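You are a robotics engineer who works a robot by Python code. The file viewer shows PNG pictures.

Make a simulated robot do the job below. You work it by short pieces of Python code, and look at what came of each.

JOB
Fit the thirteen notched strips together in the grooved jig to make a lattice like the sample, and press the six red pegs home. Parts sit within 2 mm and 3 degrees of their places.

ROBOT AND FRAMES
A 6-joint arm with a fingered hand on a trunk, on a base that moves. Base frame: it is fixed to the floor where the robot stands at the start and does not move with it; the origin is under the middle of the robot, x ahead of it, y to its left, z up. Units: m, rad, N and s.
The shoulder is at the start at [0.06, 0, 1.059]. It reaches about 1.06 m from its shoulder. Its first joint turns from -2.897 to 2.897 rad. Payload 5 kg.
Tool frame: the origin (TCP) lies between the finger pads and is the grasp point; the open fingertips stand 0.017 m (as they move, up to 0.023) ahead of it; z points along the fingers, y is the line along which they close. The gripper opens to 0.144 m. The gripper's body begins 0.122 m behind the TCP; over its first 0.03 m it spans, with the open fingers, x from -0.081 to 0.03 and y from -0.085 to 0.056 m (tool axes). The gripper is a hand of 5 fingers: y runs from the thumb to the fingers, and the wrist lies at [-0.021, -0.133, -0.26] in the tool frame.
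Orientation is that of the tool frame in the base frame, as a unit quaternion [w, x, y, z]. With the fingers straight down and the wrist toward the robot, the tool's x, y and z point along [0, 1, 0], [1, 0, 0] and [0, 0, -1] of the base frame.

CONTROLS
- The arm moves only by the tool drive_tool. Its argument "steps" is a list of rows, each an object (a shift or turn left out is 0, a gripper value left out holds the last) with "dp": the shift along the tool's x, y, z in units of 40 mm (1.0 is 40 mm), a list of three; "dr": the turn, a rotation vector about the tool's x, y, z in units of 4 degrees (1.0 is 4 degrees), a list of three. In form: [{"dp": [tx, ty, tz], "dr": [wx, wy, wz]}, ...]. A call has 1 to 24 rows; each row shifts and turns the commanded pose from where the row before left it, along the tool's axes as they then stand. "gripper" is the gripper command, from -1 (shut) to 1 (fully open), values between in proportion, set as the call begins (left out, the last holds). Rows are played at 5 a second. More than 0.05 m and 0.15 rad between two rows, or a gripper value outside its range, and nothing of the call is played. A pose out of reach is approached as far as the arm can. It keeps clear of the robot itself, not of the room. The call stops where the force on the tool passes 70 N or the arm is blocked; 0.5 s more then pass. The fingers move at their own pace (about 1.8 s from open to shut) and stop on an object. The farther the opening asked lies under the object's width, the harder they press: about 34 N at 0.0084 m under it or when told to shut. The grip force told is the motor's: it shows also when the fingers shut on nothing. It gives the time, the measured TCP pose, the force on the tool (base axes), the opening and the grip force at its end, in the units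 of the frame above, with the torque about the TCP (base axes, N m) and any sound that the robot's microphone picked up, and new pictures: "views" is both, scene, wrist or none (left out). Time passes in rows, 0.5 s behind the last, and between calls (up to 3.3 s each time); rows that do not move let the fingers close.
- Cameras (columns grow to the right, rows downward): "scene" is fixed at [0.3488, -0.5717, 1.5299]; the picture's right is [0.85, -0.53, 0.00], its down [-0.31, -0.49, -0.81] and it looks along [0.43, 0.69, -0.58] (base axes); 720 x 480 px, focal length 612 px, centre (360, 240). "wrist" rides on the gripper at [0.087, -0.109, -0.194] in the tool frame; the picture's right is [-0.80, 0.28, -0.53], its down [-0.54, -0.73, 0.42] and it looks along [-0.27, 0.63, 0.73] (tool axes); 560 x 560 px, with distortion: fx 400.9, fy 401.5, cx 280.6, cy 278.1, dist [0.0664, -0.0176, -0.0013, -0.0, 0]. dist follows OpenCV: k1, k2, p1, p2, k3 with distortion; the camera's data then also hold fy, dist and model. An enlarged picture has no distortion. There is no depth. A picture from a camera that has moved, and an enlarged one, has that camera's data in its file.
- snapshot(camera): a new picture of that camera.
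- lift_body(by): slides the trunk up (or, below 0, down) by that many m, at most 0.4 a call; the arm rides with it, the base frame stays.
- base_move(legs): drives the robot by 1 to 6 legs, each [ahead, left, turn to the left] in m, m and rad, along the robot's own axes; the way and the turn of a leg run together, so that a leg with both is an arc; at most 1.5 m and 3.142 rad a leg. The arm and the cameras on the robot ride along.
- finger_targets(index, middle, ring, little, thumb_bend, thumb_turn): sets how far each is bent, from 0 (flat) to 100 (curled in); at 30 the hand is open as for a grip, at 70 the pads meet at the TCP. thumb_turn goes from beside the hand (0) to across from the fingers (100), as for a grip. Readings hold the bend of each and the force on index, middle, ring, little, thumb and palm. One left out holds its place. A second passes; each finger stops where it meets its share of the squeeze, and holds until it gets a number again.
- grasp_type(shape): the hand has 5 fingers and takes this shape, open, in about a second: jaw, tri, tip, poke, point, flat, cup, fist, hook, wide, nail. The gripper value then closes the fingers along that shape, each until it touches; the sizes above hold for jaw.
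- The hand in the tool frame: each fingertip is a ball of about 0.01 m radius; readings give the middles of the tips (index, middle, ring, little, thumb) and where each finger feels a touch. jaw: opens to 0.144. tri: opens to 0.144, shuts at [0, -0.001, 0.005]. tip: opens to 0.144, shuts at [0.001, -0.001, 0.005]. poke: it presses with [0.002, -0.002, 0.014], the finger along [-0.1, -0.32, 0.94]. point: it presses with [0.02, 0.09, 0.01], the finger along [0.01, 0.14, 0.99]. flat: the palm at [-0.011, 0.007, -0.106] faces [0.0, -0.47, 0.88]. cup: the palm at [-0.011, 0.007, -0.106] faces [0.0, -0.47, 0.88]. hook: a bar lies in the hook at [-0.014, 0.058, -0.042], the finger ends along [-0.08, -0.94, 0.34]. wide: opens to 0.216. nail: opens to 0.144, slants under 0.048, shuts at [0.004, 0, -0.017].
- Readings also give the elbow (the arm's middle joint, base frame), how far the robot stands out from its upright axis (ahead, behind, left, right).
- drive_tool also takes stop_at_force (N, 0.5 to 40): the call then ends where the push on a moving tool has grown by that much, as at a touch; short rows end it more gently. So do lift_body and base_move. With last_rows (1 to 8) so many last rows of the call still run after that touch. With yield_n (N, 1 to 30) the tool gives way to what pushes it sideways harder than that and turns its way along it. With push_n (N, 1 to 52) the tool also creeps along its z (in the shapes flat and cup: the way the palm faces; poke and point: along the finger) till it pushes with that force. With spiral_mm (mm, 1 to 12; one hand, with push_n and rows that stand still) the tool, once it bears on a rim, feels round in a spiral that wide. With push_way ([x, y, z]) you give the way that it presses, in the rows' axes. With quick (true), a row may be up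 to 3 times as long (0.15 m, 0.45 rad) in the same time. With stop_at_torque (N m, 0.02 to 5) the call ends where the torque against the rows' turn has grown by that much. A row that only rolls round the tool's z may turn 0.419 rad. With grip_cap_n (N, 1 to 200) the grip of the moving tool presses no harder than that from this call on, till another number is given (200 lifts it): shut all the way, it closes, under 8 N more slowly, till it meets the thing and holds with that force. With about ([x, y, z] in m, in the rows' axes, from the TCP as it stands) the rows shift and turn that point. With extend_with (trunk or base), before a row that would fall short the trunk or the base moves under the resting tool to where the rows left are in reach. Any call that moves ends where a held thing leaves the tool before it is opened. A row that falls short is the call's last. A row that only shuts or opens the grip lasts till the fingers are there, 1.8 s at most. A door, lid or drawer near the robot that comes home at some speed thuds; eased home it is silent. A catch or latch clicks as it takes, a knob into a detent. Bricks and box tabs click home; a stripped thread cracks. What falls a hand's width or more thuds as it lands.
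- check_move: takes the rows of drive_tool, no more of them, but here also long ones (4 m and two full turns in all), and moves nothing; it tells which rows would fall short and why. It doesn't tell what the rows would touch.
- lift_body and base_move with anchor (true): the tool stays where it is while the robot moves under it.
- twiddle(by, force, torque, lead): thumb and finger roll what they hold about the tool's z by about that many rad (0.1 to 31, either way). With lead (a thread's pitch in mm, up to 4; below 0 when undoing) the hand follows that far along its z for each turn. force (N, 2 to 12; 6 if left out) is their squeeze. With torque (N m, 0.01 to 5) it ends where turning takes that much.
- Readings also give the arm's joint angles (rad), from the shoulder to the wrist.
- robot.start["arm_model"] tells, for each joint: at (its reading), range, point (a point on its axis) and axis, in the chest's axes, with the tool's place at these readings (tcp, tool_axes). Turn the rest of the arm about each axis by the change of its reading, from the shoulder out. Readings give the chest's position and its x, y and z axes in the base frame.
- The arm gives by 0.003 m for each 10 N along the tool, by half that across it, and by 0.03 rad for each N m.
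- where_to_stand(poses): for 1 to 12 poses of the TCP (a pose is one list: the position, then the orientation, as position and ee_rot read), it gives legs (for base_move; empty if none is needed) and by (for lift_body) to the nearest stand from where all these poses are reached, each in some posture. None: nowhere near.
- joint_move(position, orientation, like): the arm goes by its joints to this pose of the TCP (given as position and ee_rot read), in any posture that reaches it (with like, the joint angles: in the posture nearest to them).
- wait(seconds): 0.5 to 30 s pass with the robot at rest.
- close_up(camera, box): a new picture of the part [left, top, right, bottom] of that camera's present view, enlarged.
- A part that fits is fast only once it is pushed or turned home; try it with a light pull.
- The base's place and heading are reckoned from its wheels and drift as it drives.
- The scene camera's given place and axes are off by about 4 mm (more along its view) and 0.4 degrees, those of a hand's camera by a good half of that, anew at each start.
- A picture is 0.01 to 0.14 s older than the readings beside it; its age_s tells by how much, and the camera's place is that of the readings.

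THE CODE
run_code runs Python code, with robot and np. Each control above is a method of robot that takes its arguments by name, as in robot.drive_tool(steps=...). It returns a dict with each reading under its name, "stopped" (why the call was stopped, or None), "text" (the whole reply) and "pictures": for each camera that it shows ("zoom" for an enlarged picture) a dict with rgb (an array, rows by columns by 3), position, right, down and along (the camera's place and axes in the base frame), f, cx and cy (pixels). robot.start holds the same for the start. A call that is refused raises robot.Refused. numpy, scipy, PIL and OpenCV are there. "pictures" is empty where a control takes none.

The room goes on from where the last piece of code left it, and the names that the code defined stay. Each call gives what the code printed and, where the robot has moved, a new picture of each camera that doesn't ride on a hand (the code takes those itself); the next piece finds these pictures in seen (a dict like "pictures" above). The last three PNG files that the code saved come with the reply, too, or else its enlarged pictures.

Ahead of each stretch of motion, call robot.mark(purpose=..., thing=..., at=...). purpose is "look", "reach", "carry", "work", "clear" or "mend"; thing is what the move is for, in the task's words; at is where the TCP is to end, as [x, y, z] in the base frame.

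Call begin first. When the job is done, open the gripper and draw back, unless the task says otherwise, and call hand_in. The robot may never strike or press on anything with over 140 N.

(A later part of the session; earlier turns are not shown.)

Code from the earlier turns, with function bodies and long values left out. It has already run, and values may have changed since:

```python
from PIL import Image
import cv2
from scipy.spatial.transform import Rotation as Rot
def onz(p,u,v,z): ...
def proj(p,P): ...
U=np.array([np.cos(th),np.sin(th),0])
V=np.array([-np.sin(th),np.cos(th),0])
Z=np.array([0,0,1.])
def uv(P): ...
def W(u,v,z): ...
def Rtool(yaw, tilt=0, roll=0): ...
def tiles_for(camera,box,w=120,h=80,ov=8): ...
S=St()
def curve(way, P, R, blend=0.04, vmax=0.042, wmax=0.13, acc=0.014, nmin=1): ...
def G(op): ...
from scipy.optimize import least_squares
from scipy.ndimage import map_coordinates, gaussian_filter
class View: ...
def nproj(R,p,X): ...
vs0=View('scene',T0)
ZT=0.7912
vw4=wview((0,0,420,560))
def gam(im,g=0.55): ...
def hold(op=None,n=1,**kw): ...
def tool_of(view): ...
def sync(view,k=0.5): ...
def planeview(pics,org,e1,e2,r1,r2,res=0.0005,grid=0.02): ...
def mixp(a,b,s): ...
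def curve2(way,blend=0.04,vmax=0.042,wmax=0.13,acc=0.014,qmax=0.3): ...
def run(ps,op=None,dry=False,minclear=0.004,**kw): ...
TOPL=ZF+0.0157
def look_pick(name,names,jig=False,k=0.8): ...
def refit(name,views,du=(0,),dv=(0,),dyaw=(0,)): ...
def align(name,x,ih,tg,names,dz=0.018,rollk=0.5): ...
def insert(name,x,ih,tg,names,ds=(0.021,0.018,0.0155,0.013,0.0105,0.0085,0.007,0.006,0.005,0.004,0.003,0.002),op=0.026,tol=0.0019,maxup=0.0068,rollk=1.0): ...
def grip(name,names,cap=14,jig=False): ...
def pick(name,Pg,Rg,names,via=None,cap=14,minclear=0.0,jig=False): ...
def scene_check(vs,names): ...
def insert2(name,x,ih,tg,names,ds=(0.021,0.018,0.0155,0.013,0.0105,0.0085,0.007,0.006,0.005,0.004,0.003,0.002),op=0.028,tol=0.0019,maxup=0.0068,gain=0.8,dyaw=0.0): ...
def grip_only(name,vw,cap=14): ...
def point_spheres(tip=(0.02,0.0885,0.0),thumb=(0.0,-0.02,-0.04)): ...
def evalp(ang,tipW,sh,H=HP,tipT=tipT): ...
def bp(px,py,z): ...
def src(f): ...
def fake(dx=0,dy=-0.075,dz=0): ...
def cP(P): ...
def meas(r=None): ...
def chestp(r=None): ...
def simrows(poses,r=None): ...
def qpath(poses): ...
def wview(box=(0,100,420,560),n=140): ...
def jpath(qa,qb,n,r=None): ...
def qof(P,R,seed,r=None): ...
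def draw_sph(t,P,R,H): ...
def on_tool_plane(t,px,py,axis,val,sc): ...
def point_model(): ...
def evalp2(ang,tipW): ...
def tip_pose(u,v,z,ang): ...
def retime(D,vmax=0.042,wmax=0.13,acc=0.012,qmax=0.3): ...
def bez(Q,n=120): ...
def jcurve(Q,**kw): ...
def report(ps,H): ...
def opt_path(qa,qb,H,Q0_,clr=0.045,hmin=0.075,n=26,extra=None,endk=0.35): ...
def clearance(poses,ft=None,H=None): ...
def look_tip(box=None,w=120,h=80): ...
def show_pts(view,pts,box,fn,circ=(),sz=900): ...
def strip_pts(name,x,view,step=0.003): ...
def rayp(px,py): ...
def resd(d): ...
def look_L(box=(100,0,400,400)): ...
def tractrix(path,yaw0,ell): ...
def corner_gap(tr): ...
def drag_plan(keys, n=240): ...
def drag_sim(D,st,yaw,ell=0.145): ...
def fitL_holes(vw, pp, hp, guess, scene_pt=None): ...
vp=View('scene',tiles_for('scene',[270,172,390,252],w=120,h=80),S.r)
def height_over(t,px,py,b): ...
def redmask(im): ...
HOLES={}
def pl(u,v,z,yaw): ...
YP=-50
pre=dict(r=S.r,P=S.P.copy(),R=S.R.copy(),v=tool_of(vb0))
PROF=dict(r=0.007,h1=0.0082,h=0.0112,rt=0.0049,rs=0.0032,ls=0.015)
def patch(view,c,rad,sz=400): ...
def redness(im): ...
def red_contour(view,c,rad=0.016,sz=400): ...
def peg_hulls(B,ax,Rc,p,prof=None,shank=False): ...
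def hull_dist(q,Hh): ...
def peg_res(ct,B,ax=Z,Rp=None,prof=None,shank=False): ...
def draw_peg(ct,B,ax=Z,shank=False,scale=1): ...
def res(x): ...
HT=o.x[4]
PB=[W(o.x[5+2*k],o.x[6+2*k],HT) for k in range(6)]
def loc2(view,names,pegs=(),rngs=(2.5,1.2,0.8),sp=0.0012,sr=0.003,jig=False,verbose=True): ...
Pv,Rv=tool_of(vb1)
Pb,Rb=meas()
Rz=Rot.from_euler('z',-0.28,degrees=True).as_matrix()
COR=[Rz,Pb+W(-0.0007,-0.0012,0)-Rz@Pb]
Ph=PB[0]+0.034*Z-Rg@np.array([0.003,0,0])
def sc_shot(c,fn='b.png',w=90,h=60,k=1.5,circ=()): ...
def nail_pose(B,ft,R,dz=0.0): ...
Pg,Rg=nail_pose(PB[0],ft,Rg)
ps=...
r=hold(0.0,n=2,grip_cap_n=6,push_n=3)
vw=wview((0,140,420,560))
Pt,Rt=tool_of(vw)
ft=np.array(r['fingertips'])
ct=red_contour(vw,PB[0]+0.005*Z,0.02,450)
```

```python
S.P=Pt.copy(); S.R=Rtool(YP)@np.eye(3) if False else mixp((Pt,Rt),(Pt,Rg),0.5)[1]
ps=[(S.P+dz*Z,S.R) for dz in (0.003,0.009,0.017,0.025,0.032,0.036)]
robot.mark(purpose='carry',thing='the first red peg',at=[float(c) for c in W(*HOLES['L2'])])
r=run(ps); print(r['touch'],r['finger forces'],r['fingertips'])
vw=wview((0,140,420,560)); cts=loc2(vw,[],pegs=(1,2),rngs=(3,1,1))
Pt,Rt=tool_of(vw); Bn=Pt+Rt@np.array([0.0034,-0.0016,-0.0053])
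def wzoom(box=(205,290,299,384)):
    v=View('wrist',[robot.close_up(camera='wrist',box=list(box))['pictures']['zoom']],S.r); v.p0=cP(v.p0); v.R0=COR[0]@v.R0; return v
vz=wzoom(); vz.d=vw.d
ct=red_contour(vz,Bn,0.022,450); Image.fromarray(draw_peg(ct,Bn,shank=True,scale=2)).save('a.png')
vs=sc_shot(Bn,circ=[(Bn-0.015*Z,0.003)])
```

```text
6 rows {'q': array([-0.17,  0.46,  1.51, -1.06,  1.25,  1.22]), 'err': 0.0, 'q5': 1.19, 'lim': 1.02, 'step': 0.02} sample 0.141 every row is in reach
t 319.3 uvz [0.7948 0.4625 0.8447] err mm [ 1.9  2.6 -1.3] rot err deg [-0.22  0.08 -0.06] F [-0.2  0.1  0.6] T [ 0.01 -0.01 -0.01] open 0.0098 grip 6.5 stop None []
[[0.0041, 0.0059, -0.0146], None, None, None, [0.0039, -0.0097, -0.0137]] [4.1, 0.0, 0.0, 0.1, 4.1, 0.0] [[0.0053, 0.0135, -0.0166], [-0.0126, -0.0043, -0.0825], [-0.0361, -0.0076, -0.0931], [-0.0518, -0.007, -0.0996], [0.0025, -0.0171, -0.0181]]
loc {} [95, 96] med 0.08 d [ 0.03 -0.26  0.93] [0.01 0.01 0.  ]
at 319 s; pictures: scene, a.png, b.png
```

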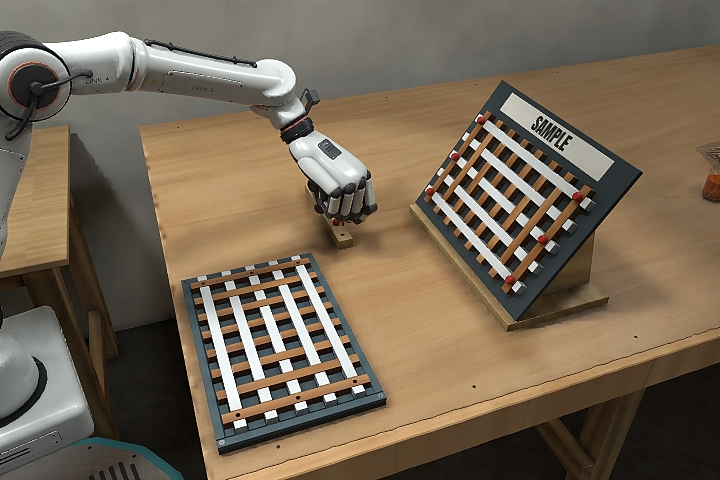

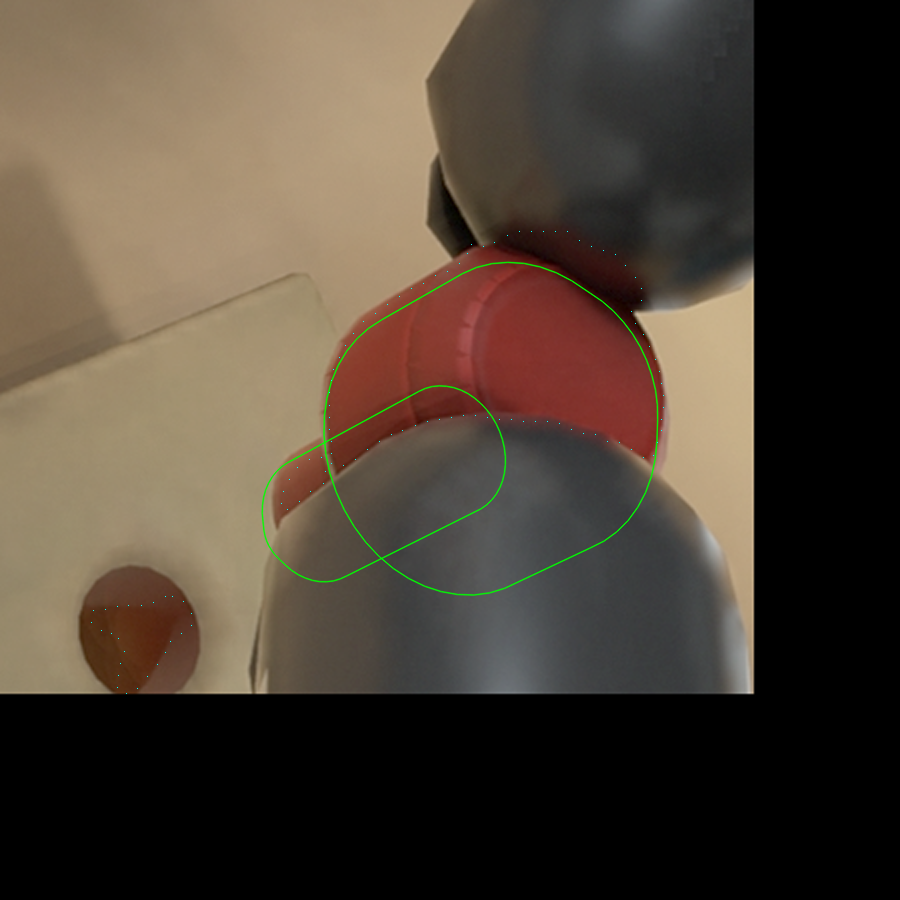

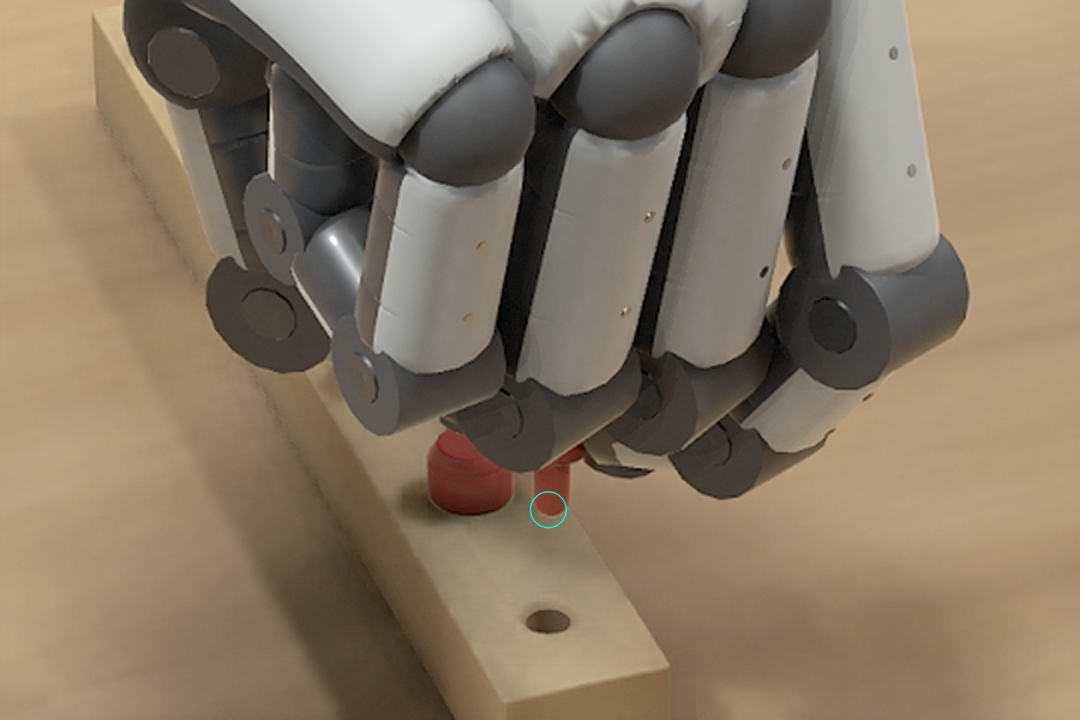

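```python
PROF.update(rs=0.003,ls=0.014,lc=0.001,rtip=0.0022)
WB=(196,283,290,377)
def wz2(vw):
    v=wzoom(WB); v.d=vw.d.copy(); return v
def axis_of(a,b): v=Z+a*U+b*V; return v/np.linalg.norm(v)
def fit_peg(vz,vs,Bg,axg,Pt,Rt,free_prof=False,use_scene=True,show=True,prior=(0.0015,0.0015,0.0008,0.1),zmin=None):
    ft=np.array(S.r['fingertips']); cw=red_contour(vz,Bg,0.02,450); Rc,p=vz.pose(); keep=np.ones(len(cw['q']),bool)
    for i,rr,back in ((0,0.0108,np.array([0,0.012,-0.004])),(4,0.0121,np.array([0,-0.012,-0.004]))):
        for s in (0,0.5,1,1.5):
            c=Pt+Rt@(ft[i]+s*back); q=nproj(Rc,p,np.array([c]))[0][0]; keep&=np.linalg.norm(cw['q']-q,axis=1)>rr/((c-p)@Rc[:,2])
    cw['q']=cw['q'][keep]; cw['q']=cw['q'][abs(peg_res(cw,Bg,axg,shank=True))<0.003]
    cs=red_contour(vs,Bg-0.005*Z,0.016,320)
    if len(cs['q']):
        Rc,p=vs.pose(); qa,qb=nproj(Rc,p,np.array([Bg,Bg-axg*PROF['ls']]))[0]; d=qb-qa; s=(cs['q']-qa)@d/(d@d); lat=np.abs((cs['q']-qa)@[d[1],-d[0]])/np.linalg.norm(d)*((Bg-p)@Rc[:,2])
        cs['q']=cs['q'][(s>0.42)&(s<1.6)&(lat<0.0052)&bool(use_scene)]
    a0=uv(axg)[:2]/axg[2]
    def res(x):
        B=Bg+Rt@x[:3]; ax=axis_of(*x[3:5]); pr=dict(PROF,ls=x[5],rs=x[6]) if free_prof else PROF
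        e=[peg_res(cw,B,ax,prof=pr,shank=True)/0.00015]+([peg_res(cs,B,ax,prof=pr,shank=True)/0.0002] if len(cs['q']) else []); e=np.concatenate(e)
        return np.r_[np.sign(e)*np.sqrt(np.log1p(e*e))*0.6,x[:3]/prior[:3],(x[3:5]-a0)/prior[3]]
    o=least_squares(res,np.r_[0,0,0,a0,[PROF['ls'],PROF['rs']] if free_prof else []],x_scale='jac'); x=o.x; B=Bg+Rt@x[:3]; ax=axis_of(*x[3:5])
    if free_prof: PROF.update(ls=x[5],rs=x[6]); print(PROF)
    print('peg base in tool',((B-Pt)@Rt*1000).round(2),'tip in tool',((B-ax*PROF['ls']-Pt)@Rt*1000).round(2),'lean uv deg',np.degrees(x[3:5]).round(1),'n',len(cw['q']),len(cs['q']),'med',round(1000*np.median(abs(peg_res(cw,B,ax,shank=True))),2))
    if show: Image.fromarray(np.hstack([cv2.resize(draw_peg(cw,B,ax,True,2),(700,700)),cv2.resize(draw_peg(cs,B,ax,True,2),(700,700))])).save('a.png')
    return B,ax
vz=wz2(vw); B,ax=fit_peg(vz,vs,Bn,Z,Pt,Rt,free_prof=True); B,ax=fit_peg(vz,vs,B,ax,Pt,Rt,free_prof=True)
```

```text
{'r': np.float64(0.007108377156919831), 'h1': np.float64(0.007602552570823002), 'h': np.float64(0.010023091133049028), 'rt': np.float64(0.005540244560525949), 'rs': np.float64(0.0027382255180525145), 'ls': np.float64(0.013314629220190222), 'lc': 0.001, 'rtip': 0.0022}
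peg base in tool [ 3.24 -0.53 -4.66] tip in tool [ 2.94 -0.85  8.65] lean uv deg [ 1.7 -0.2] n 103 68 med 0.1
{'r': np.float64(0.007108377156919831), 'h1': np.float64(0.007602552570823002), 'h': np.float64(0.010023091133049028), 'rt': np.float64(0.005540244560525949), 'rs': np.float64(0.002750729290019138), 'ls': np.float64(0.012770376888236259), 'lc': 0.001, 'rtip': 0.0022}
peg base in tool [ 3.09 -0.33 -4.14] tip in tool [ 2.97 -0.95  8.62] lean uv deg [ 2.  -1.7] n 105 62 med 0.1
at 319 s; pictures: a.png
```

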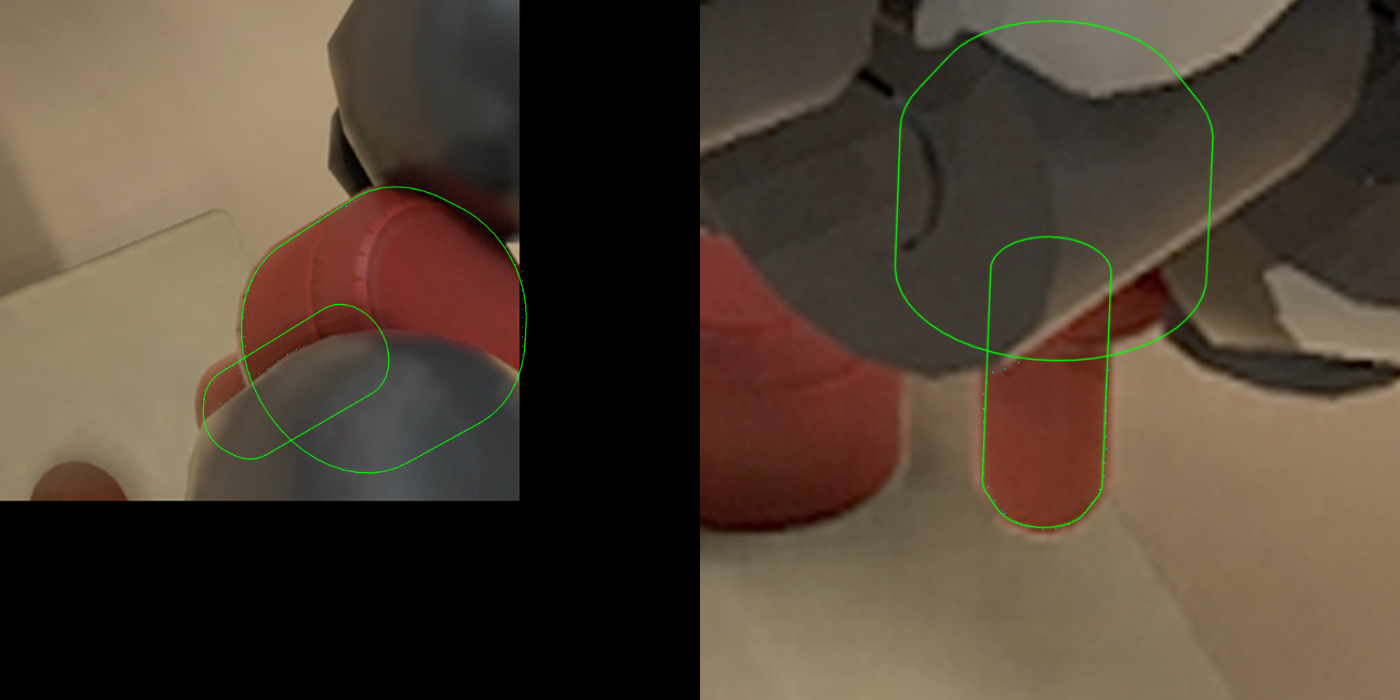

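```python
def redness(im):
    f=cv2.GaussianBlur(im.astype(np.float32),(0,0),1.0); return 0.78*f[...,0]-f[...,1]-1.5*np.maximum(f[...,1]-f[...,2],0)-4
WB=(212,290,306,384)
PROF.update(rs=0.003,ls=0.014)
vz=wz2(vw); B,ax=fit_peg(vz,vs,Bn,Z,Pt,Rt,free_prof=True); B,ax=fit_peg(vz,vs,B,ax,Pt,Rt,free_prof=True)
e=[peg_res(red_contour(vw,PB[k]+0.005*Z,0.012,300),PB[k]) for k in (1,2)]; print([np.median(x)*1000 for x in e])
```

```text
{'r': np.float64(0.007108377156919831), 'h1': np.float64(0.007602552570823002), 'h': np.float64(0.010023091133049028), 'rt': np.float64(0.005540244560525949), 'rs': np.float64(0.00273236530812161), 'ls': np.float64(0.01393937824517128), 'lc': 0.001, 'rtip': 0.0022}
peg base in tool [ 3.4  -0.72 -5.42] tip in tool [ 2.79 -0.76  8.51] lean uv deg [1.8 1.5] n 102 68 med 0.08
{'r': np.float64(0.007108377156919831), 'h1': np.float64(0.007602552570823002), 'h': np.float64(0.010023091133049028), 'rt': np.float64(0.005540244560525949), 'rs': np.float64(0.0027416193766120287), 'ls': np.float64(0.013968924420503733), 'lc': 0.001, 'rtip': 0.0022}
peg base in tool [ 3.4  -0.74 -5.46] tip in tool [ 2.77 -0.77  8.49] lean uv deg [1.9 1.6] n 103 65 med 0.09
[np.float64(-0.02019277508713518), np.float64(-0.05054562119076541)]
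at 319 s; pictures: a.png
```

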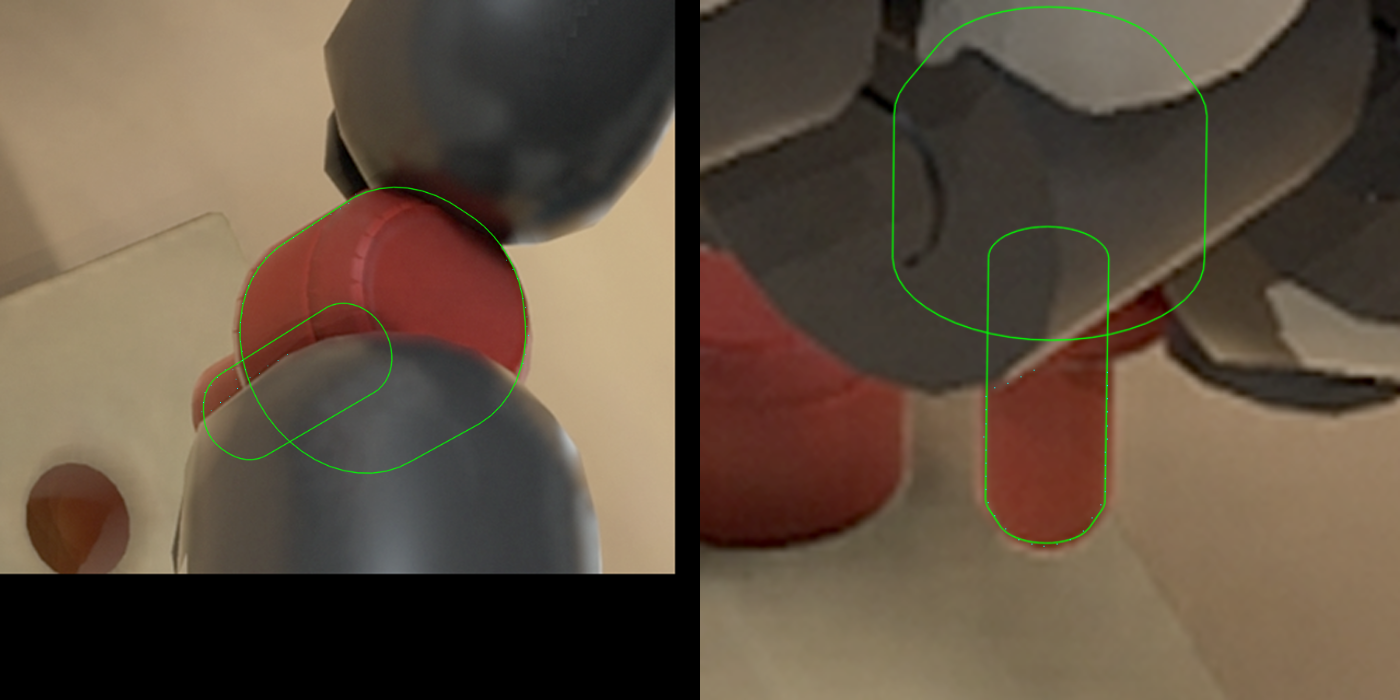

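```python
def peg_edges(view,B,ax,shank,rg=0.0009,rad=0.022,sz=440,keepf=None,thr=3.0):
    im,lo,f=patch(view,B,rad,sz); Rc,p=view.pose(); z=(B-p)@Rc[:,2]; F=cv2.GaussianBlur(im.astype(np.float32),(0,0),1.5); g=F[...,0]-F[...,1]-1.0*(F[...,1]-F[...,2])
    Hs=peg_hulls(B,ax,Rc,p,None,shank); Q=[];N=[]
    for i,h in enumerate(Hs):
        hh=np.r_[h,h[:1]]; cs=np.r_[0,np.cumsum(np.linalg.norm(np.diff(hh,axis=0),axis=1))]; s=np.arange(0,cs[-1],0.0004/z)
        at=lambda s:np.stack([np.interp(s%cs[-1],cs,hh[:,0]),np.interp(s%cs[-1],cs,hh[:,1])],1)
        q=at(s); d=at(s+0.0002/z)-at(s-0.0002/z); n=np.stack([d[:,1],-d[:,0]],1); n/=np.linalg.norm(n,axis=1)[:,None]
        if ((q-h.mean(0))*n).sum()<0: n=-n
        ok=np.ones(len(q),bool)
        for j,h2 in enumerate(Hs):
            if j!=i: ok&=hull_dist(q,h2)*z>0.0006
        Q.append(q[ok]);N.append(n[ok])
    Q=np.concatenate(Q);N=np.concatenate(N)
    if keepf: k=keepf(Q); Q=Q[k];N=N[k]
    ts=np.linspace(-rg-0.0004,rg+0.0004,int((2*rg+0.0008)/0.00005)+1); out=[]
    if len(Q):
        X=((Q[:,None]+N[:,None]*ts[None,:,None]/z)-lo)*f-0.5; pr=map_coordinates(g,[X[...,1],X[...,0]],order=1); lum=map_coordinates(F.sum(2),[X[...,1],X[...,0]],order=1)
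        dg=pr[:,:-8]-pr[:,8:]; tm=ts[4:-4]
        for q,n,d,pp_,l in zip(Q,N,dg,pr,lum):
            k=d.argmax()
            if 0<k<len(d)-1 and d[k]>thr*3 and pp_[k]>18 and l.min()>5:
                w=np.clip(d-0.6*d[k],0,None)*(abs(np.arange(len(d))-k)<8); out.append(q+n*(w@tm/w.sum())/z)
    return dict(view=view,im=im,lo=lo,f=f,q=np.array(out).reshape(-1,2))
# profile from the pegs standing in the holder
for it in range(2):
    E=[(peg_edges(v,PB[k],Z,False),k) for v,ks in ((vp,range(6)),(vw4,range(6))) for k in ks]
    def res(x):
        pr=dict(PROF,r=x[0],h1=x[1],h=x[2],rt=x[3]); return np.concatenate([peg_res(c,W(x[5+2*k],x[6+2*k],x[4]),prof=pr) for c,k in E])/0.00012
    o=least_squares(res,np.r_[PROF['r'],PROF['h1'],PROF['h'],PROF['rt'],HT,uv(np.array(PB))[:,:2].ravel()],loss='cauchy',x_scale=0.001); print((o.x*1000).round(2),np.median(abs(o.fun))*0.12)
    PROF.update(r=o.x[0],h1=o.x[1],h=o.x[2],rt=o.x[3]); HT=o.x[4]; PB=[W(o.x[5+2*k],o.x[6+2*k],HT) for k in range(6)]
PEGS={k:PB[k] for k in range(6)}
def fit_peg(vz,vs,Bg,axg,Pt,Rt,free_prof=False,use_scene=True,show=True,prior=(0.0015,0.0015,0.001,0.1),rgs=(0.0016,0.0009,0.0006),smin=0.3,verbose=True):
    ft=np.array(S.r['fingertips']); B,ax=Bg,axg; a0=uv(axg)[:2]/axg[2]; x=np.r_[0,0,0,a0,[PROF['ls'],PROF['rs']] if free_prof else []]
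    def kw_(Q):
        Rc,p=vz.pose(); keep=np.ones(len(Q),bool)
        for i,rr,back in ((0,0.0106,np.array([0,0.012,-0.004])),(4,0.0118,np.array([0,-0.012,-0.004]))):
            for s in (0,0.5,1,1.5):
                c=Pt+Rt@(ft[i]+s*back); q=nproj(Rc,p,np.array([c]))[0][0]; keep&=np.linalg.norm(Q-q,axis=1)>rr/((c-p)@Rc[:,2])
        return keep
    def ks_(Q):
        Rc,p=vs.pose(); qa,qb=nproj(Rc,p,np.array([B,B-ax*PROF['ls']]))[0]; d=qb-qa; return ((Q-qa)@d/(d@d)>smin)&bool(use_scene)
    for rg in rgs:
        cw=peg_edges(vz,B,ax,True,rg,keepf=kw_); cs=peg_edges(vs,B,ax,True,rg,keepf=ks_)
        def res(x):
            B=Bg+Rt@x[:3]; ax=axis_of(*x[3:5]); pr=dict(PROF,ls=x[5],rs=x[6]) if free_prof else PROF
            e=np.concatenate([peg_res(c,B,ax,prof=pr,shank=True)/s for c,s in ((cw,0.00012),(cs,0.00018)) if len(c['q'])])/(1 if rg<0.001 else 2)
            return np.r_[np.sign(e)*np.sqrt(np.log1p(e*e))*0.7,x[:3]/prior[:3],(x[3:5]-a0)/prior[3]]
        x=least_squares(res,x,x_scale='jac').x; B=Bg+Rt@x[:3]; ax=axis_of(*x[3:5])
        if free_prof: PROF.update(ls=x[5],rs=x[6])
    if verbose: print('peg base in tool',((B-Pt)@Rt*1000).round(2),'tip in tool',((B-ax*PROF['ls']-Pt)@Rt*1000).round(2),'lean uv deg',np.degrees(x[3:5]).round(1),'n',len(cw['q']),len(cs['q']),'med',round(1000*np.median(abs(peg_res(cw,B,ax,shank=True))),2))
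    if show: Image.fromarray(np.hstack([draw_peg(c,B,ax,True,2)[110:770,110:770] for c in (cw,cs)])).save('a.png')
    return B,ax
PROF.update(rs=0.003,ls=0.0135)
B,ax=fit_peg(vz,vs,B,ax,Pt,Rt,free_prof=True); B,ax=fit_peg(vz,vs,B,ax,Pt,Rt,free_prof=True); print(PROF)
```

```text
[  7.34   7.51  10.12   5.49 815.47 794.41 463.31 794.57 503.4  794.73 543.49 794.89 583.54 795.06 623.65 795.21 663.72] 0.051074309259135586
[  7.34   7.52  10.12   5.49 815.47 794.41 463.31 794.57 503.41 794.73 543.49 794.88 583.54 795.06 623.64 795.21 663.72] 0.05231131599366803
peg base in tool [ 3.57 -1.05 -5.91] tip in tool [ 3.05 -0.78  8.91] lean uv deg [0.7 2.1] n 60 49 med 0.04
peg base in tool [ 3.61 -1.09 -6.01] tip in tool [ 3.04 -0.76  8.9 ] lean uv deg [0.7 2.4] n 60 49 med 0.04
{'r': np.float64(0.007342174840432675), 'h1': np.float64(0.007522284910774953), 'h': np.float64(0.010117794489913694), 'rt': np.float64(0.005486402550135479), 'rs': np.float64(0.003086107932929878), 'ls': np.float64(0.014924940476077142), 'lc': 0.001, 'rtip': 0.0022}
at 319 s; pictures: a.png
```

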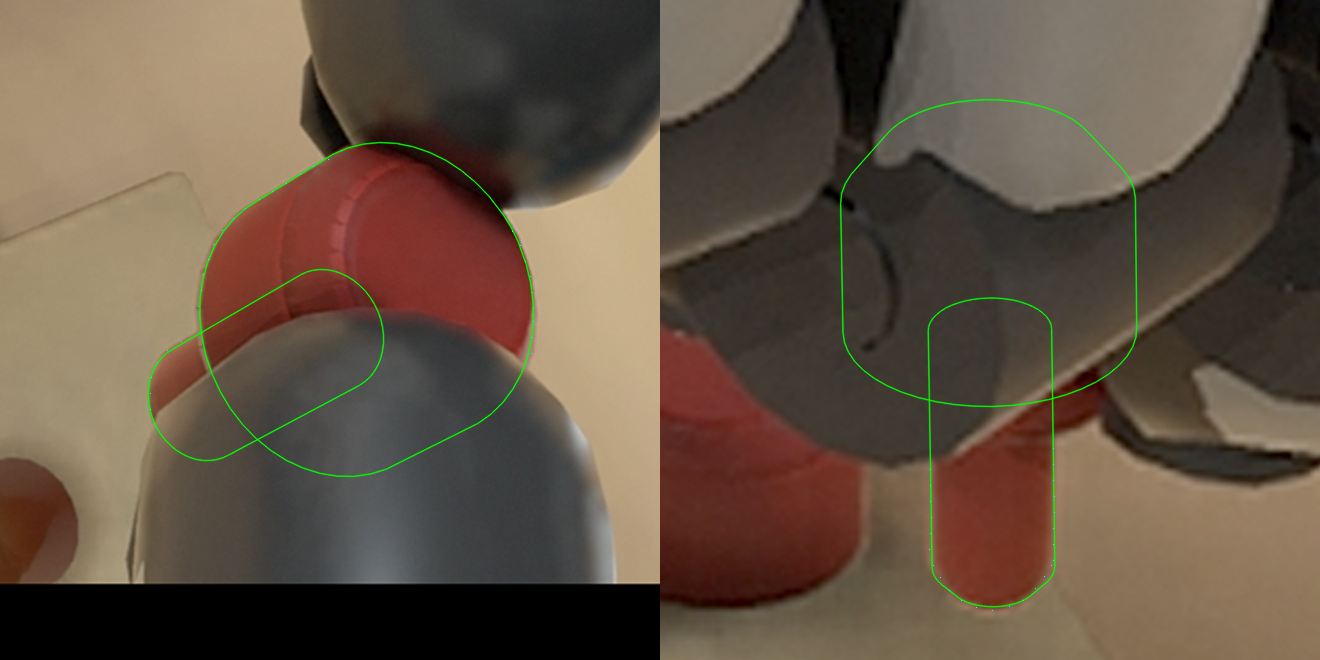

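```python
PROF.update(ls=0.0135,r=0.0072)
Bg=Pt+Rt@np.array([0.003,-0.0003,-0.0046])
B,ax=fit_peg(vz,vs,Bg,Z,Pt,Rt,free_prof=True,smin=0.1,rgs=(0.0009,0.0006,0.0005)); print(PROF)
```

```text
peg base in tool [ 3.32 -0.53 -4.84] tip in tool [ 3.15 -0.99  8.93] lean uv deg [ 1.6 -0.9] n 58 55 med 0.08
{'r': 0.0072, 'h1': np.float64(0.007522284910774953), 'h': np.float64(0.010117794489913694), 'rt': np.float64(0.005486402550135479), 'rs': np.float64(0.0030657421658670508), 'ls': np.float64(0.01378035606733857), 'lc': 0.001, 'rtip': 0.0022}
at 319 s; pictures: a.png
```

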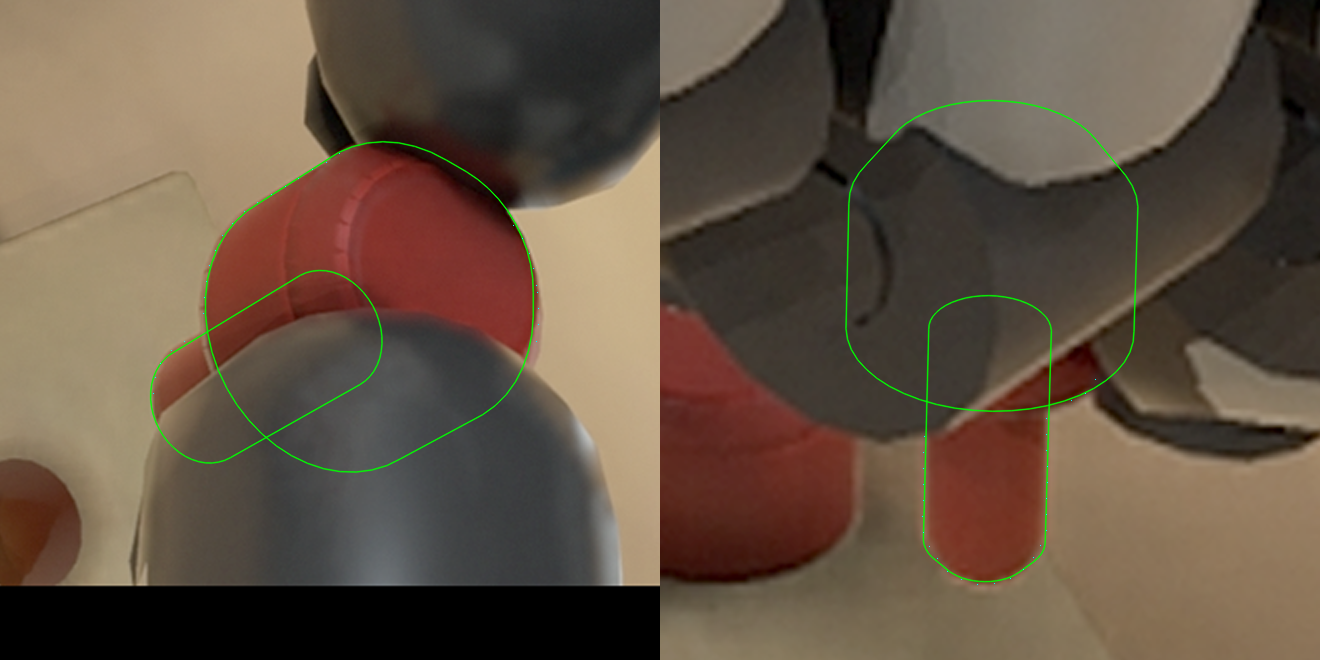

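```python
PROF.update(ls=0.0139,r=0.00735,rs=0.00305)
sync(vw,0.8)
IH=((B-Pt)@Rt,ax@Rt)
def tip_tool(IH): return IH[0]-IH[1]*PROF['ls']
def peg_pose(hole,dz,R,IH): return W(*HOLES[hole])+dz*Z-R@tip_tool(IH),R
def look_peg(hole,IH,names,pegs=(),k=0.8,jig=True,smin=0.1,fit=True):
    vw=wview((0,0,420,560)); loc2(vw,names,pegs=pegs,jig=jig); sync(vw,k); Pt,Rt=tool_of(vw); Bg=Pt+Rt@IH[0]; vz=wz2(vw)
    vs=sc_shot(Bg,circ=[(W(*HOLES[hole]),0.0035)])
    B,ax=fit_peg(vz,vs,Bg,Rt@IH[1],Pt,Rt,smin=smin,rgs=(0.0012,0.0008,0.0005),prior=(0.001,0.001,0.0007,0.06)) if fit else (Bg,Rt@IH[1])
    off=uv(B-ax*PROF['ls'])-HOLES[hole]; print('tip off hole mm',(off*1000).round(2))
    return ((B-Pt)@Rt,ax@Rt),off,vw,vs
hole='H2'; Rg=Rtool(YP)
Ph,_=peg_pose(hole,0.005,Rg,IH)
ps=curve2([(S.P+0.012*Z-0.02*U-0.01*V,Rg),(Ph+0.018*Z,Rg),(Ph,Rg)],0.02,0.03,0.12,0.008,0.3)
robot.mark(purpose='carry',thing='the first red peg',at=[float(c) for c in peg_pose(hole,-0.013,Rg,IH)[0]])
r=run(ps+[ps[-1]]); print(r['touch'],r['finger forces'])
IH,off,vw,vs=look_peg(hole,IH,list('HAIEGF'),pegs=(1,2))
Image.fromarray(planeview(vw.pics(),W(0,0,TOPL),U,V,(0.62,0.76),(0.30,0.45),res=0.0002,grid=0.02)).save('c.png')
```

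```text
vision-cmd mm [ 0.87  1.87 -0.64] deg [-0.01 -0.11  0.09]
10 rows {'q': array([-0.13,  0.13,  1.98, -1.07,  1.09,  1.36]), 'err': 0.0, 'q5': 1.09, 'lim': 0.58, 'step': 0.1} sample 0.153 every row is in reach
t 321.3 uvz [0.6838 0.3984 0.8502] err mm [-0.2  0.8 -1.3] rot err deg [-0.31 -0.15 -0.02] F [-1.1 -0.5 -0.8] T [ 0.02 -0.03 -0.01] open 0.0003 grip 2.2 stop stopped in row 9: the held thing left the tool; the commanded pose is now the measured one []
Traceback (most recent call last):
  File "code165", line 16, in <module>
    r=run(ps+[ps[-1]]); print(r['touch'],r['finger forces'])
                              ~^^^^^^^^^
KeyError: 'touch'
at 322 s; pictures: scene
```

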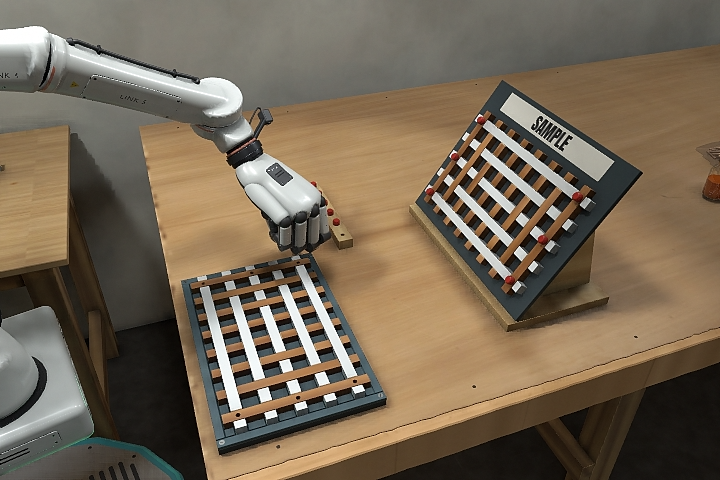

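```python
print(S.r['text'])
vw=wview((0,0,560,560))
Image.fromarray(gam(robot.snapshot(camera='wrist')['pictures']['wrist']['rgb'],0.75)).resize((1000,1000),Image.LANCZOS).save('a.png')
vs=View('scene',tiles_for('scene',[220,170,400,290],w=180,h=120),S.r); Image.fromarray(cv2.resize(gam(vs.pic(0)['rgb'],0.7),None,fx=1.8,fy=1.8,interpolation=cv2.INTER_CUBIC)).save('b.png')
def find_red(view,zz=0.80,amin=30):
    out=[]
    for t in view.pics():
        m=(redness(t['rgb'])>6).astype(np.uint8); n,lab,st,cen=cv2.connectedComponentsWithStats(m)
        for i in range(1,n):
            if st[i,4]>amin: out.append((uv(onz(t,*cen[i],zz)).round(3),int(st[i,4])))
    return out
print(find_red(vw,0.815,200))
vall=View('scene',tiles_for('scene',[0,0,720,480],w=240,h=160),S.r); print(find_red(vall,0.82))
```

```text
clock: 321.3
position: [0.7498, 0.258, 0.8502]
ee_rot: [0.003, 0.968, 0.25, 0.0]
contact_force: [-1.2, -0.3, -0.8]
torque: [0.01, -0.03, -0.01]
opening: 0.0003
grasp_force: 2.2
shape: nail
bend: [75.0, 93.0, 95.0, 96.0, 57.0, 100.0]
finger forces: [0.1, 0.0, 0.0, 0.0, 0.0, 0.0]
fingertips: [[0.0052, 0.0089, -0.0151], [-0.0129, -0.0052, -0.0665], [-0.0358, -0.0098, -0.0788], [-0.0514, -0.0119, -0.0886], [0.0024, -0.0105, -0.0182]]
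joint angles: [-0.133, 0.127, 0.0, 1.951, -1.068, 1.122, 1.323]
elbow: [0.2911, 0.3132, 1.2755]
joints allow a turn about the tool's z of: [2.967, -0.698]
trunk travel left (down, up): [-0.338, 0.252]
robot x, y, heading: [0.1493, 0.3004, 0.011]
stands out: [0.655, 0.319, 0.319, 0.319]
chest position: [0.1492, 0.2989, 0.9288]
chest axes: [[1.0, 0.0097, -0.0009], [-0.0097, 1.0, -0.0005], [0.0009, 0.0005, 1.0]]
stopped in row 9: the held thing left the tool; the commanded pose is now the measured one
[(array([0.797, 0.5  , 0.815]), 4597), (array([0.79 , 0.503, 0.815]), 203), (array([0.745, 0.507, 0.815]), 15391), (array([1.085, 0.06 , 0.815]), 3286)]
[(array([1.161, 0.673, 0.82 ]), 404), (array([1.161, 0.673, 0.82 ]), 413), (array([0.798, 0.668, 0.82 ]), 168), (array([1.03 , 0.546, 0.82 ]), 391), (array([0.801, 0.63 , 0.82 ]), 37), (array([0.799, 0.583, 0.82 ]), 75), (array([0.795, 0.544, 0.82 ]), 323), (array([0.794, 0.504, 0.82 ]), 352), (array([1.328, 0.835, 0.82 ]), 446), (array([1.326, 0.412, 0.82 ]), 705), (array([1.159, 0.302, 0.82 ]), 663), (array([1.029, 0.215, 0.82 ]), 624), (array([1.331, 0.834, 0.82 ]), 304), (array([1.326, 0.412, 0.82 ]), 699), (array([1.159, 0.301, 0.82 ]), 664), (array([1.029, 0.215, 0.82 ]), 626)]
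at 322 s; pictures: a.png, b.png
```

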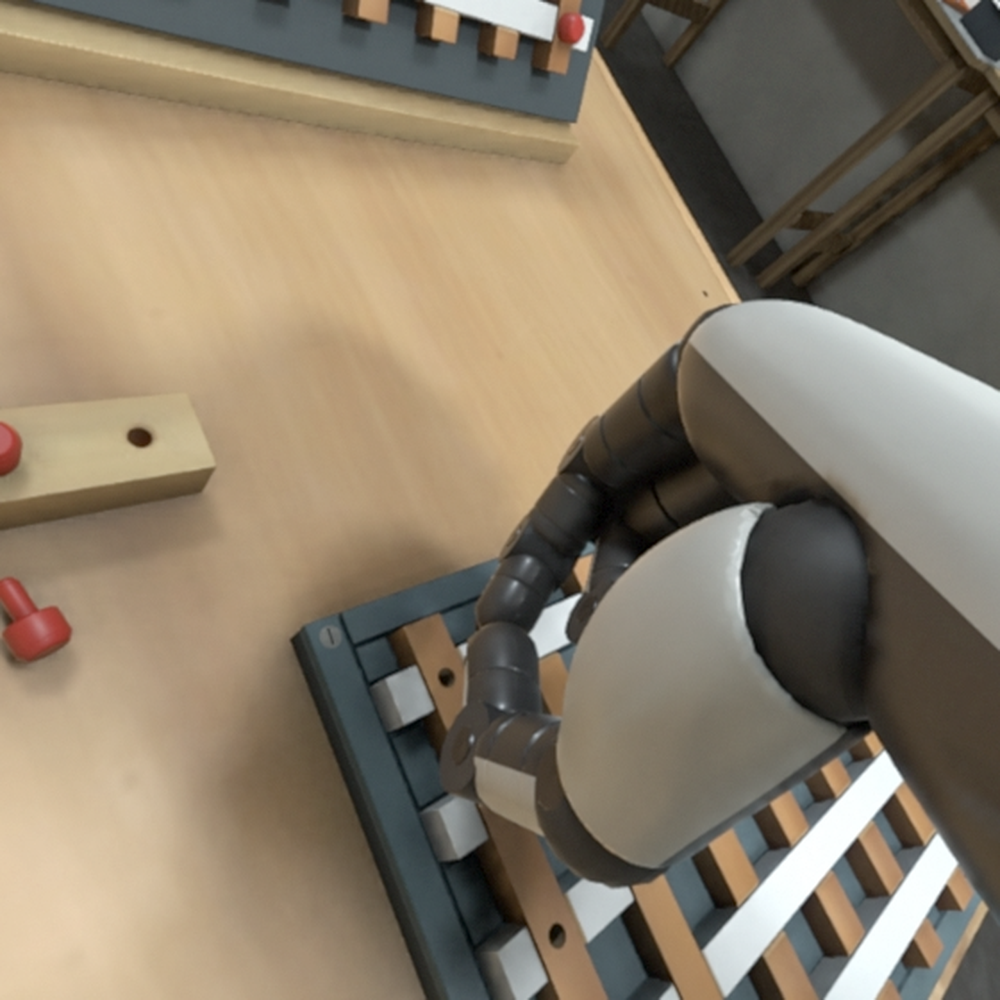

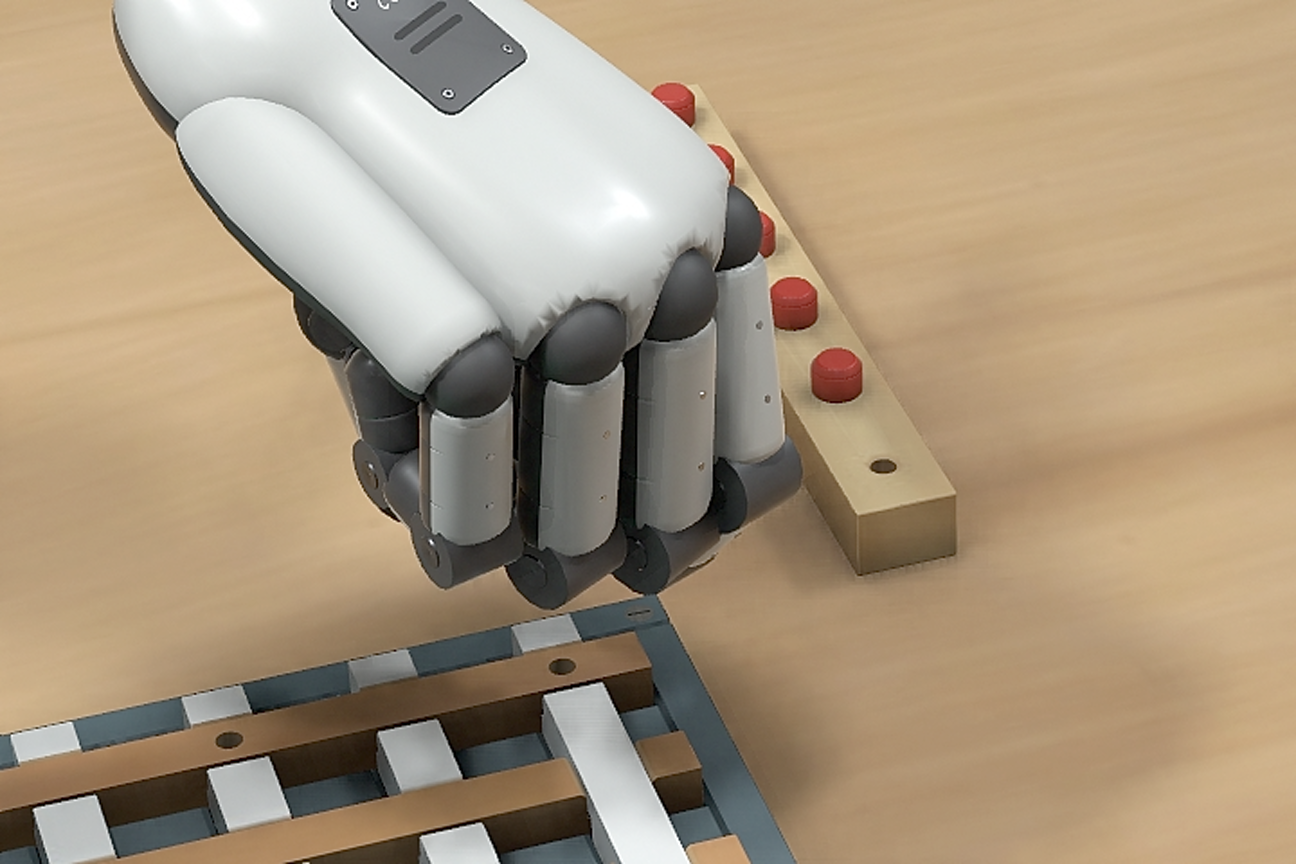

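```python
loc2(vw,list('HAIEGFJKD'),pegs=(),jig=True); Pt,Rt=tool_of(vw); print(uv(Pt-S.P)*1000); sync(vw,0.8)
del PEGS[0]
vz=wzoom((0,300,94,394)); vz.d=vw.d.copy(); t=vz.pic(0)
Image.fromarray(gam(t['rgb'],0.8)).save('b.png')
def lying(x): 
    d=np.cos(np.radians(x[2]))*U+np.sin(np.radians(x[2]))*V; e=np.radians(x[3]); ax=-d*np.cos(e)+Z*np.sin(e)
    return W(x[0],x[1],ZT+PROF['r']*np.cos(e)+x[4]),ax
def fit_lying(views,x,rgs=(0.003,0.0015,0.0008),keepf=None):
    x=np.array(x,float); x0=x.copy()
    for rg in rgs:
        cs=[peg_edges(v,*lying(x),True,rg,keepf=(keepf if v.kind=='wrist' else None)) for v in views]
        def res(x):
            e=np.concatenate([peg_res(c,*lying(x),shank=True) for c in cs if len(c['q'])])/max(0.00015,rg/5); return np.r_[np.sign(e)*np.sqrt(np.log1p(e*e)),x[3]/5,x[4]/0.0002]
        x=least_squares(res,x,x_scale=[.001,.001,3,3,.001]).x
    print(x.round(4),[len(c['q']) for c in cs]); Image.fromarray(np.hstack([draw_peg(c,*lying(x),True,2)[110:770,110:770] for c in cs])).save('a.png'); return x
m=(redness(t['rgb'])>6); ys,xs=np.nonzero(m); c=uv(onz(t,xs.mean(),ys.mean(),ZT+0.0075)); print(c)
xl=fit_lying([vz],[c[0]+0.002,c[1]+0.001,25,0,0])
```

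```text
loc {'H': 22, 'A': 10, 'I': 9, 'E': 9, 'G': 10, 'F': 12, 'J': 15, 'K': 22, 'D': 17} [] med 0.08 d [-1.32 -1.69 -0.72] [0.   0.07 0.05]
[-1.4717 -1.1804 -3.59  ]
vision-cmd mm [-1.47 -1.18 -3.59] deg [-0.29 -0.01  0.17]
[0.7467 0.504  0.8009]
[ 0.7479  0.5043 13.7822 -9.9448  0.    ] [154]
at 322 s; pictures: b.png, a.png
```

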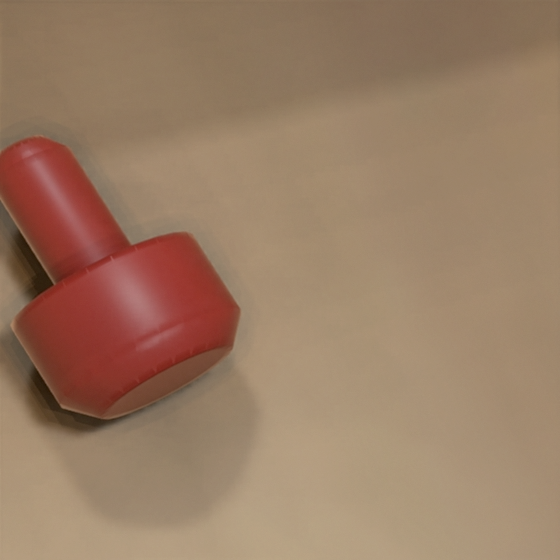

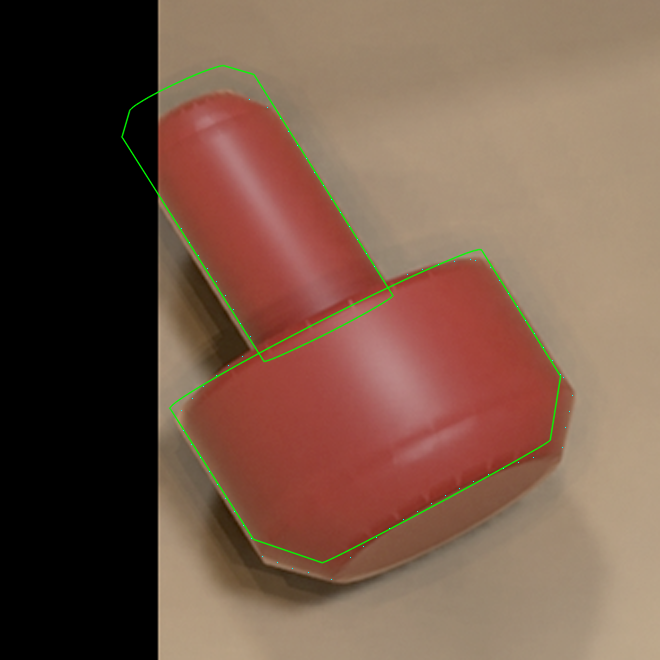

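```python
def peg_edges_any(view,B,ax,rg,keepf=None):
    im,lo,f=patch(view,B,0.022,440); Rc,p=view.pose(); z=(B-p)@Rc[:,2]; F=cv2.GaussianBlur(im.astype(np.float32),(0,0),1.5)
    Hs=peg_hulls(B,ax,Rc,p,None,True); Q=[];N=[]
    for i,h in enumerate(Hs):
        hh=np.r_[h,h[:1]]; cs=np.r_[0,np.cumsum(np.linalg.norm(np.diff(hh,axis=0),axis=1))]; s=np.arange(0,cs[-1],0.0004/z)
        at=lambda s:np.stack([np.interp(s%cs[-1],cs,hh[:,0]),np.interp(s%cs[-1],cs,hh[:,1])],1)
        q=at(s); d=at(s+0.0002/z)-at(s-0.0002/z); n=np.stack([d[:,1],-d[:,0]],1); n/=np.linalg.norm(n,axis=1)[:,None]
        if ((q-h.mean(0))*n).sum()<0: n=-n
        ok=hull_dist(q,Hs[1-i])*z>0.0006; Q.append(q[ok]);N.append(n[ok])
    Q=np.concatenate(Q);N=np.concatenate(N)
    if keepf: k=keepf(Q); Q=Q[k];N=N[k]
    ts=np.arange(-rg-0.0002,rg+0.00021,0.00005); X=((Q[:,None]+N[:,None]*ts[None,:,None]/z)-lo)*f-0.5
    pr=np.stack([map_coordinates(F[...,c],[X[...,1],X[...,0]],order=1) for c in range(3)],-1); dg=np.linalg.norm(pr[:,:-6]-pr[:,6:],axis=2); tm=ts[3:-3]; out=[]
    for q,n,d,l in zip(Q,N,dg,pr):
        k=d.argmax()
        if 0<k<len(d)-1 and d[k]>8 and l.sum(1).min()>5: w=np.clip(d-0.6*d[k],0,None)*(abs(np.arange(len(d))-k)<6); out.append(q+n*(w@tm/w.sum())/z)
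    return dict(view=view,im=im,lo=lo,f=f,q=np.array(out).reshape(-1,2))
def fit_lying(views,x,rgs=(0.0012,0.0008,0.0005),keepf=None,fp=False,se=1.0):
    x=np.array(x,float)
    for rg in rgs:
        cs=[peg_edges_any(v,*lying(x),rg,keepf=(keepf if v.kind=='wrist' else None)) for v in views]
        def res(y):
            pr=dict(PROF,r=y[5],ls=y[6],rs=y[7],h1=y[8],h=y[9],rt=y[10]) if fp else PROF
            e=np.concatenate([peg_res(c,*lying(y),prof=pr,shank=True) for c in cs if len(c['q'])])/max(0.00012,rg/5); return np.r_[np.sign(e)*np.sqrt(np.log1p(e*e)),y[3]/se,y[4]/0.0002]
        y=least_squares(res,np.r_[x,[PROF[k] for k in ('r','ls','rs','h1','h','rt')] if fp else []],x_scale=[.001,.001,3,3,.001]+[.001]*6*fp).x; x=y[:5]
        if fp: PROF.update(r=y[5],ls=y[6],rs=y[7],h1=y[8],h=y[9],rt=y[10])
    print(x.round(4),[len(c['q']) for c in cs]); Image.fromarray(np.hstack([draw_peg(c,*lying(x),True,2)[110:770,110:770] for c in cs])).save('a.png'); return x
PROF0=dict(PROF); PROF.update(r=0.0075,ls=0.013)
xl=fit_lying([vz],[0.7473,0.5042,14,0,0],fp=True,se=3); print({k:round(float(v)*1000,2) for k,v in PROF.items()})
```

```text
[ 0.7468  0.5041 12.0033  1.5552  0.    ] [173]
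{'r': 7.44, 'h1': 7.79, 'h': 10.6, 'rt': 5.21, 'rs': 3.18, 'ls': 14.01, 'lc': 1.0, 'rtip': 2.2}
at 322 s; pictures: a.png
```

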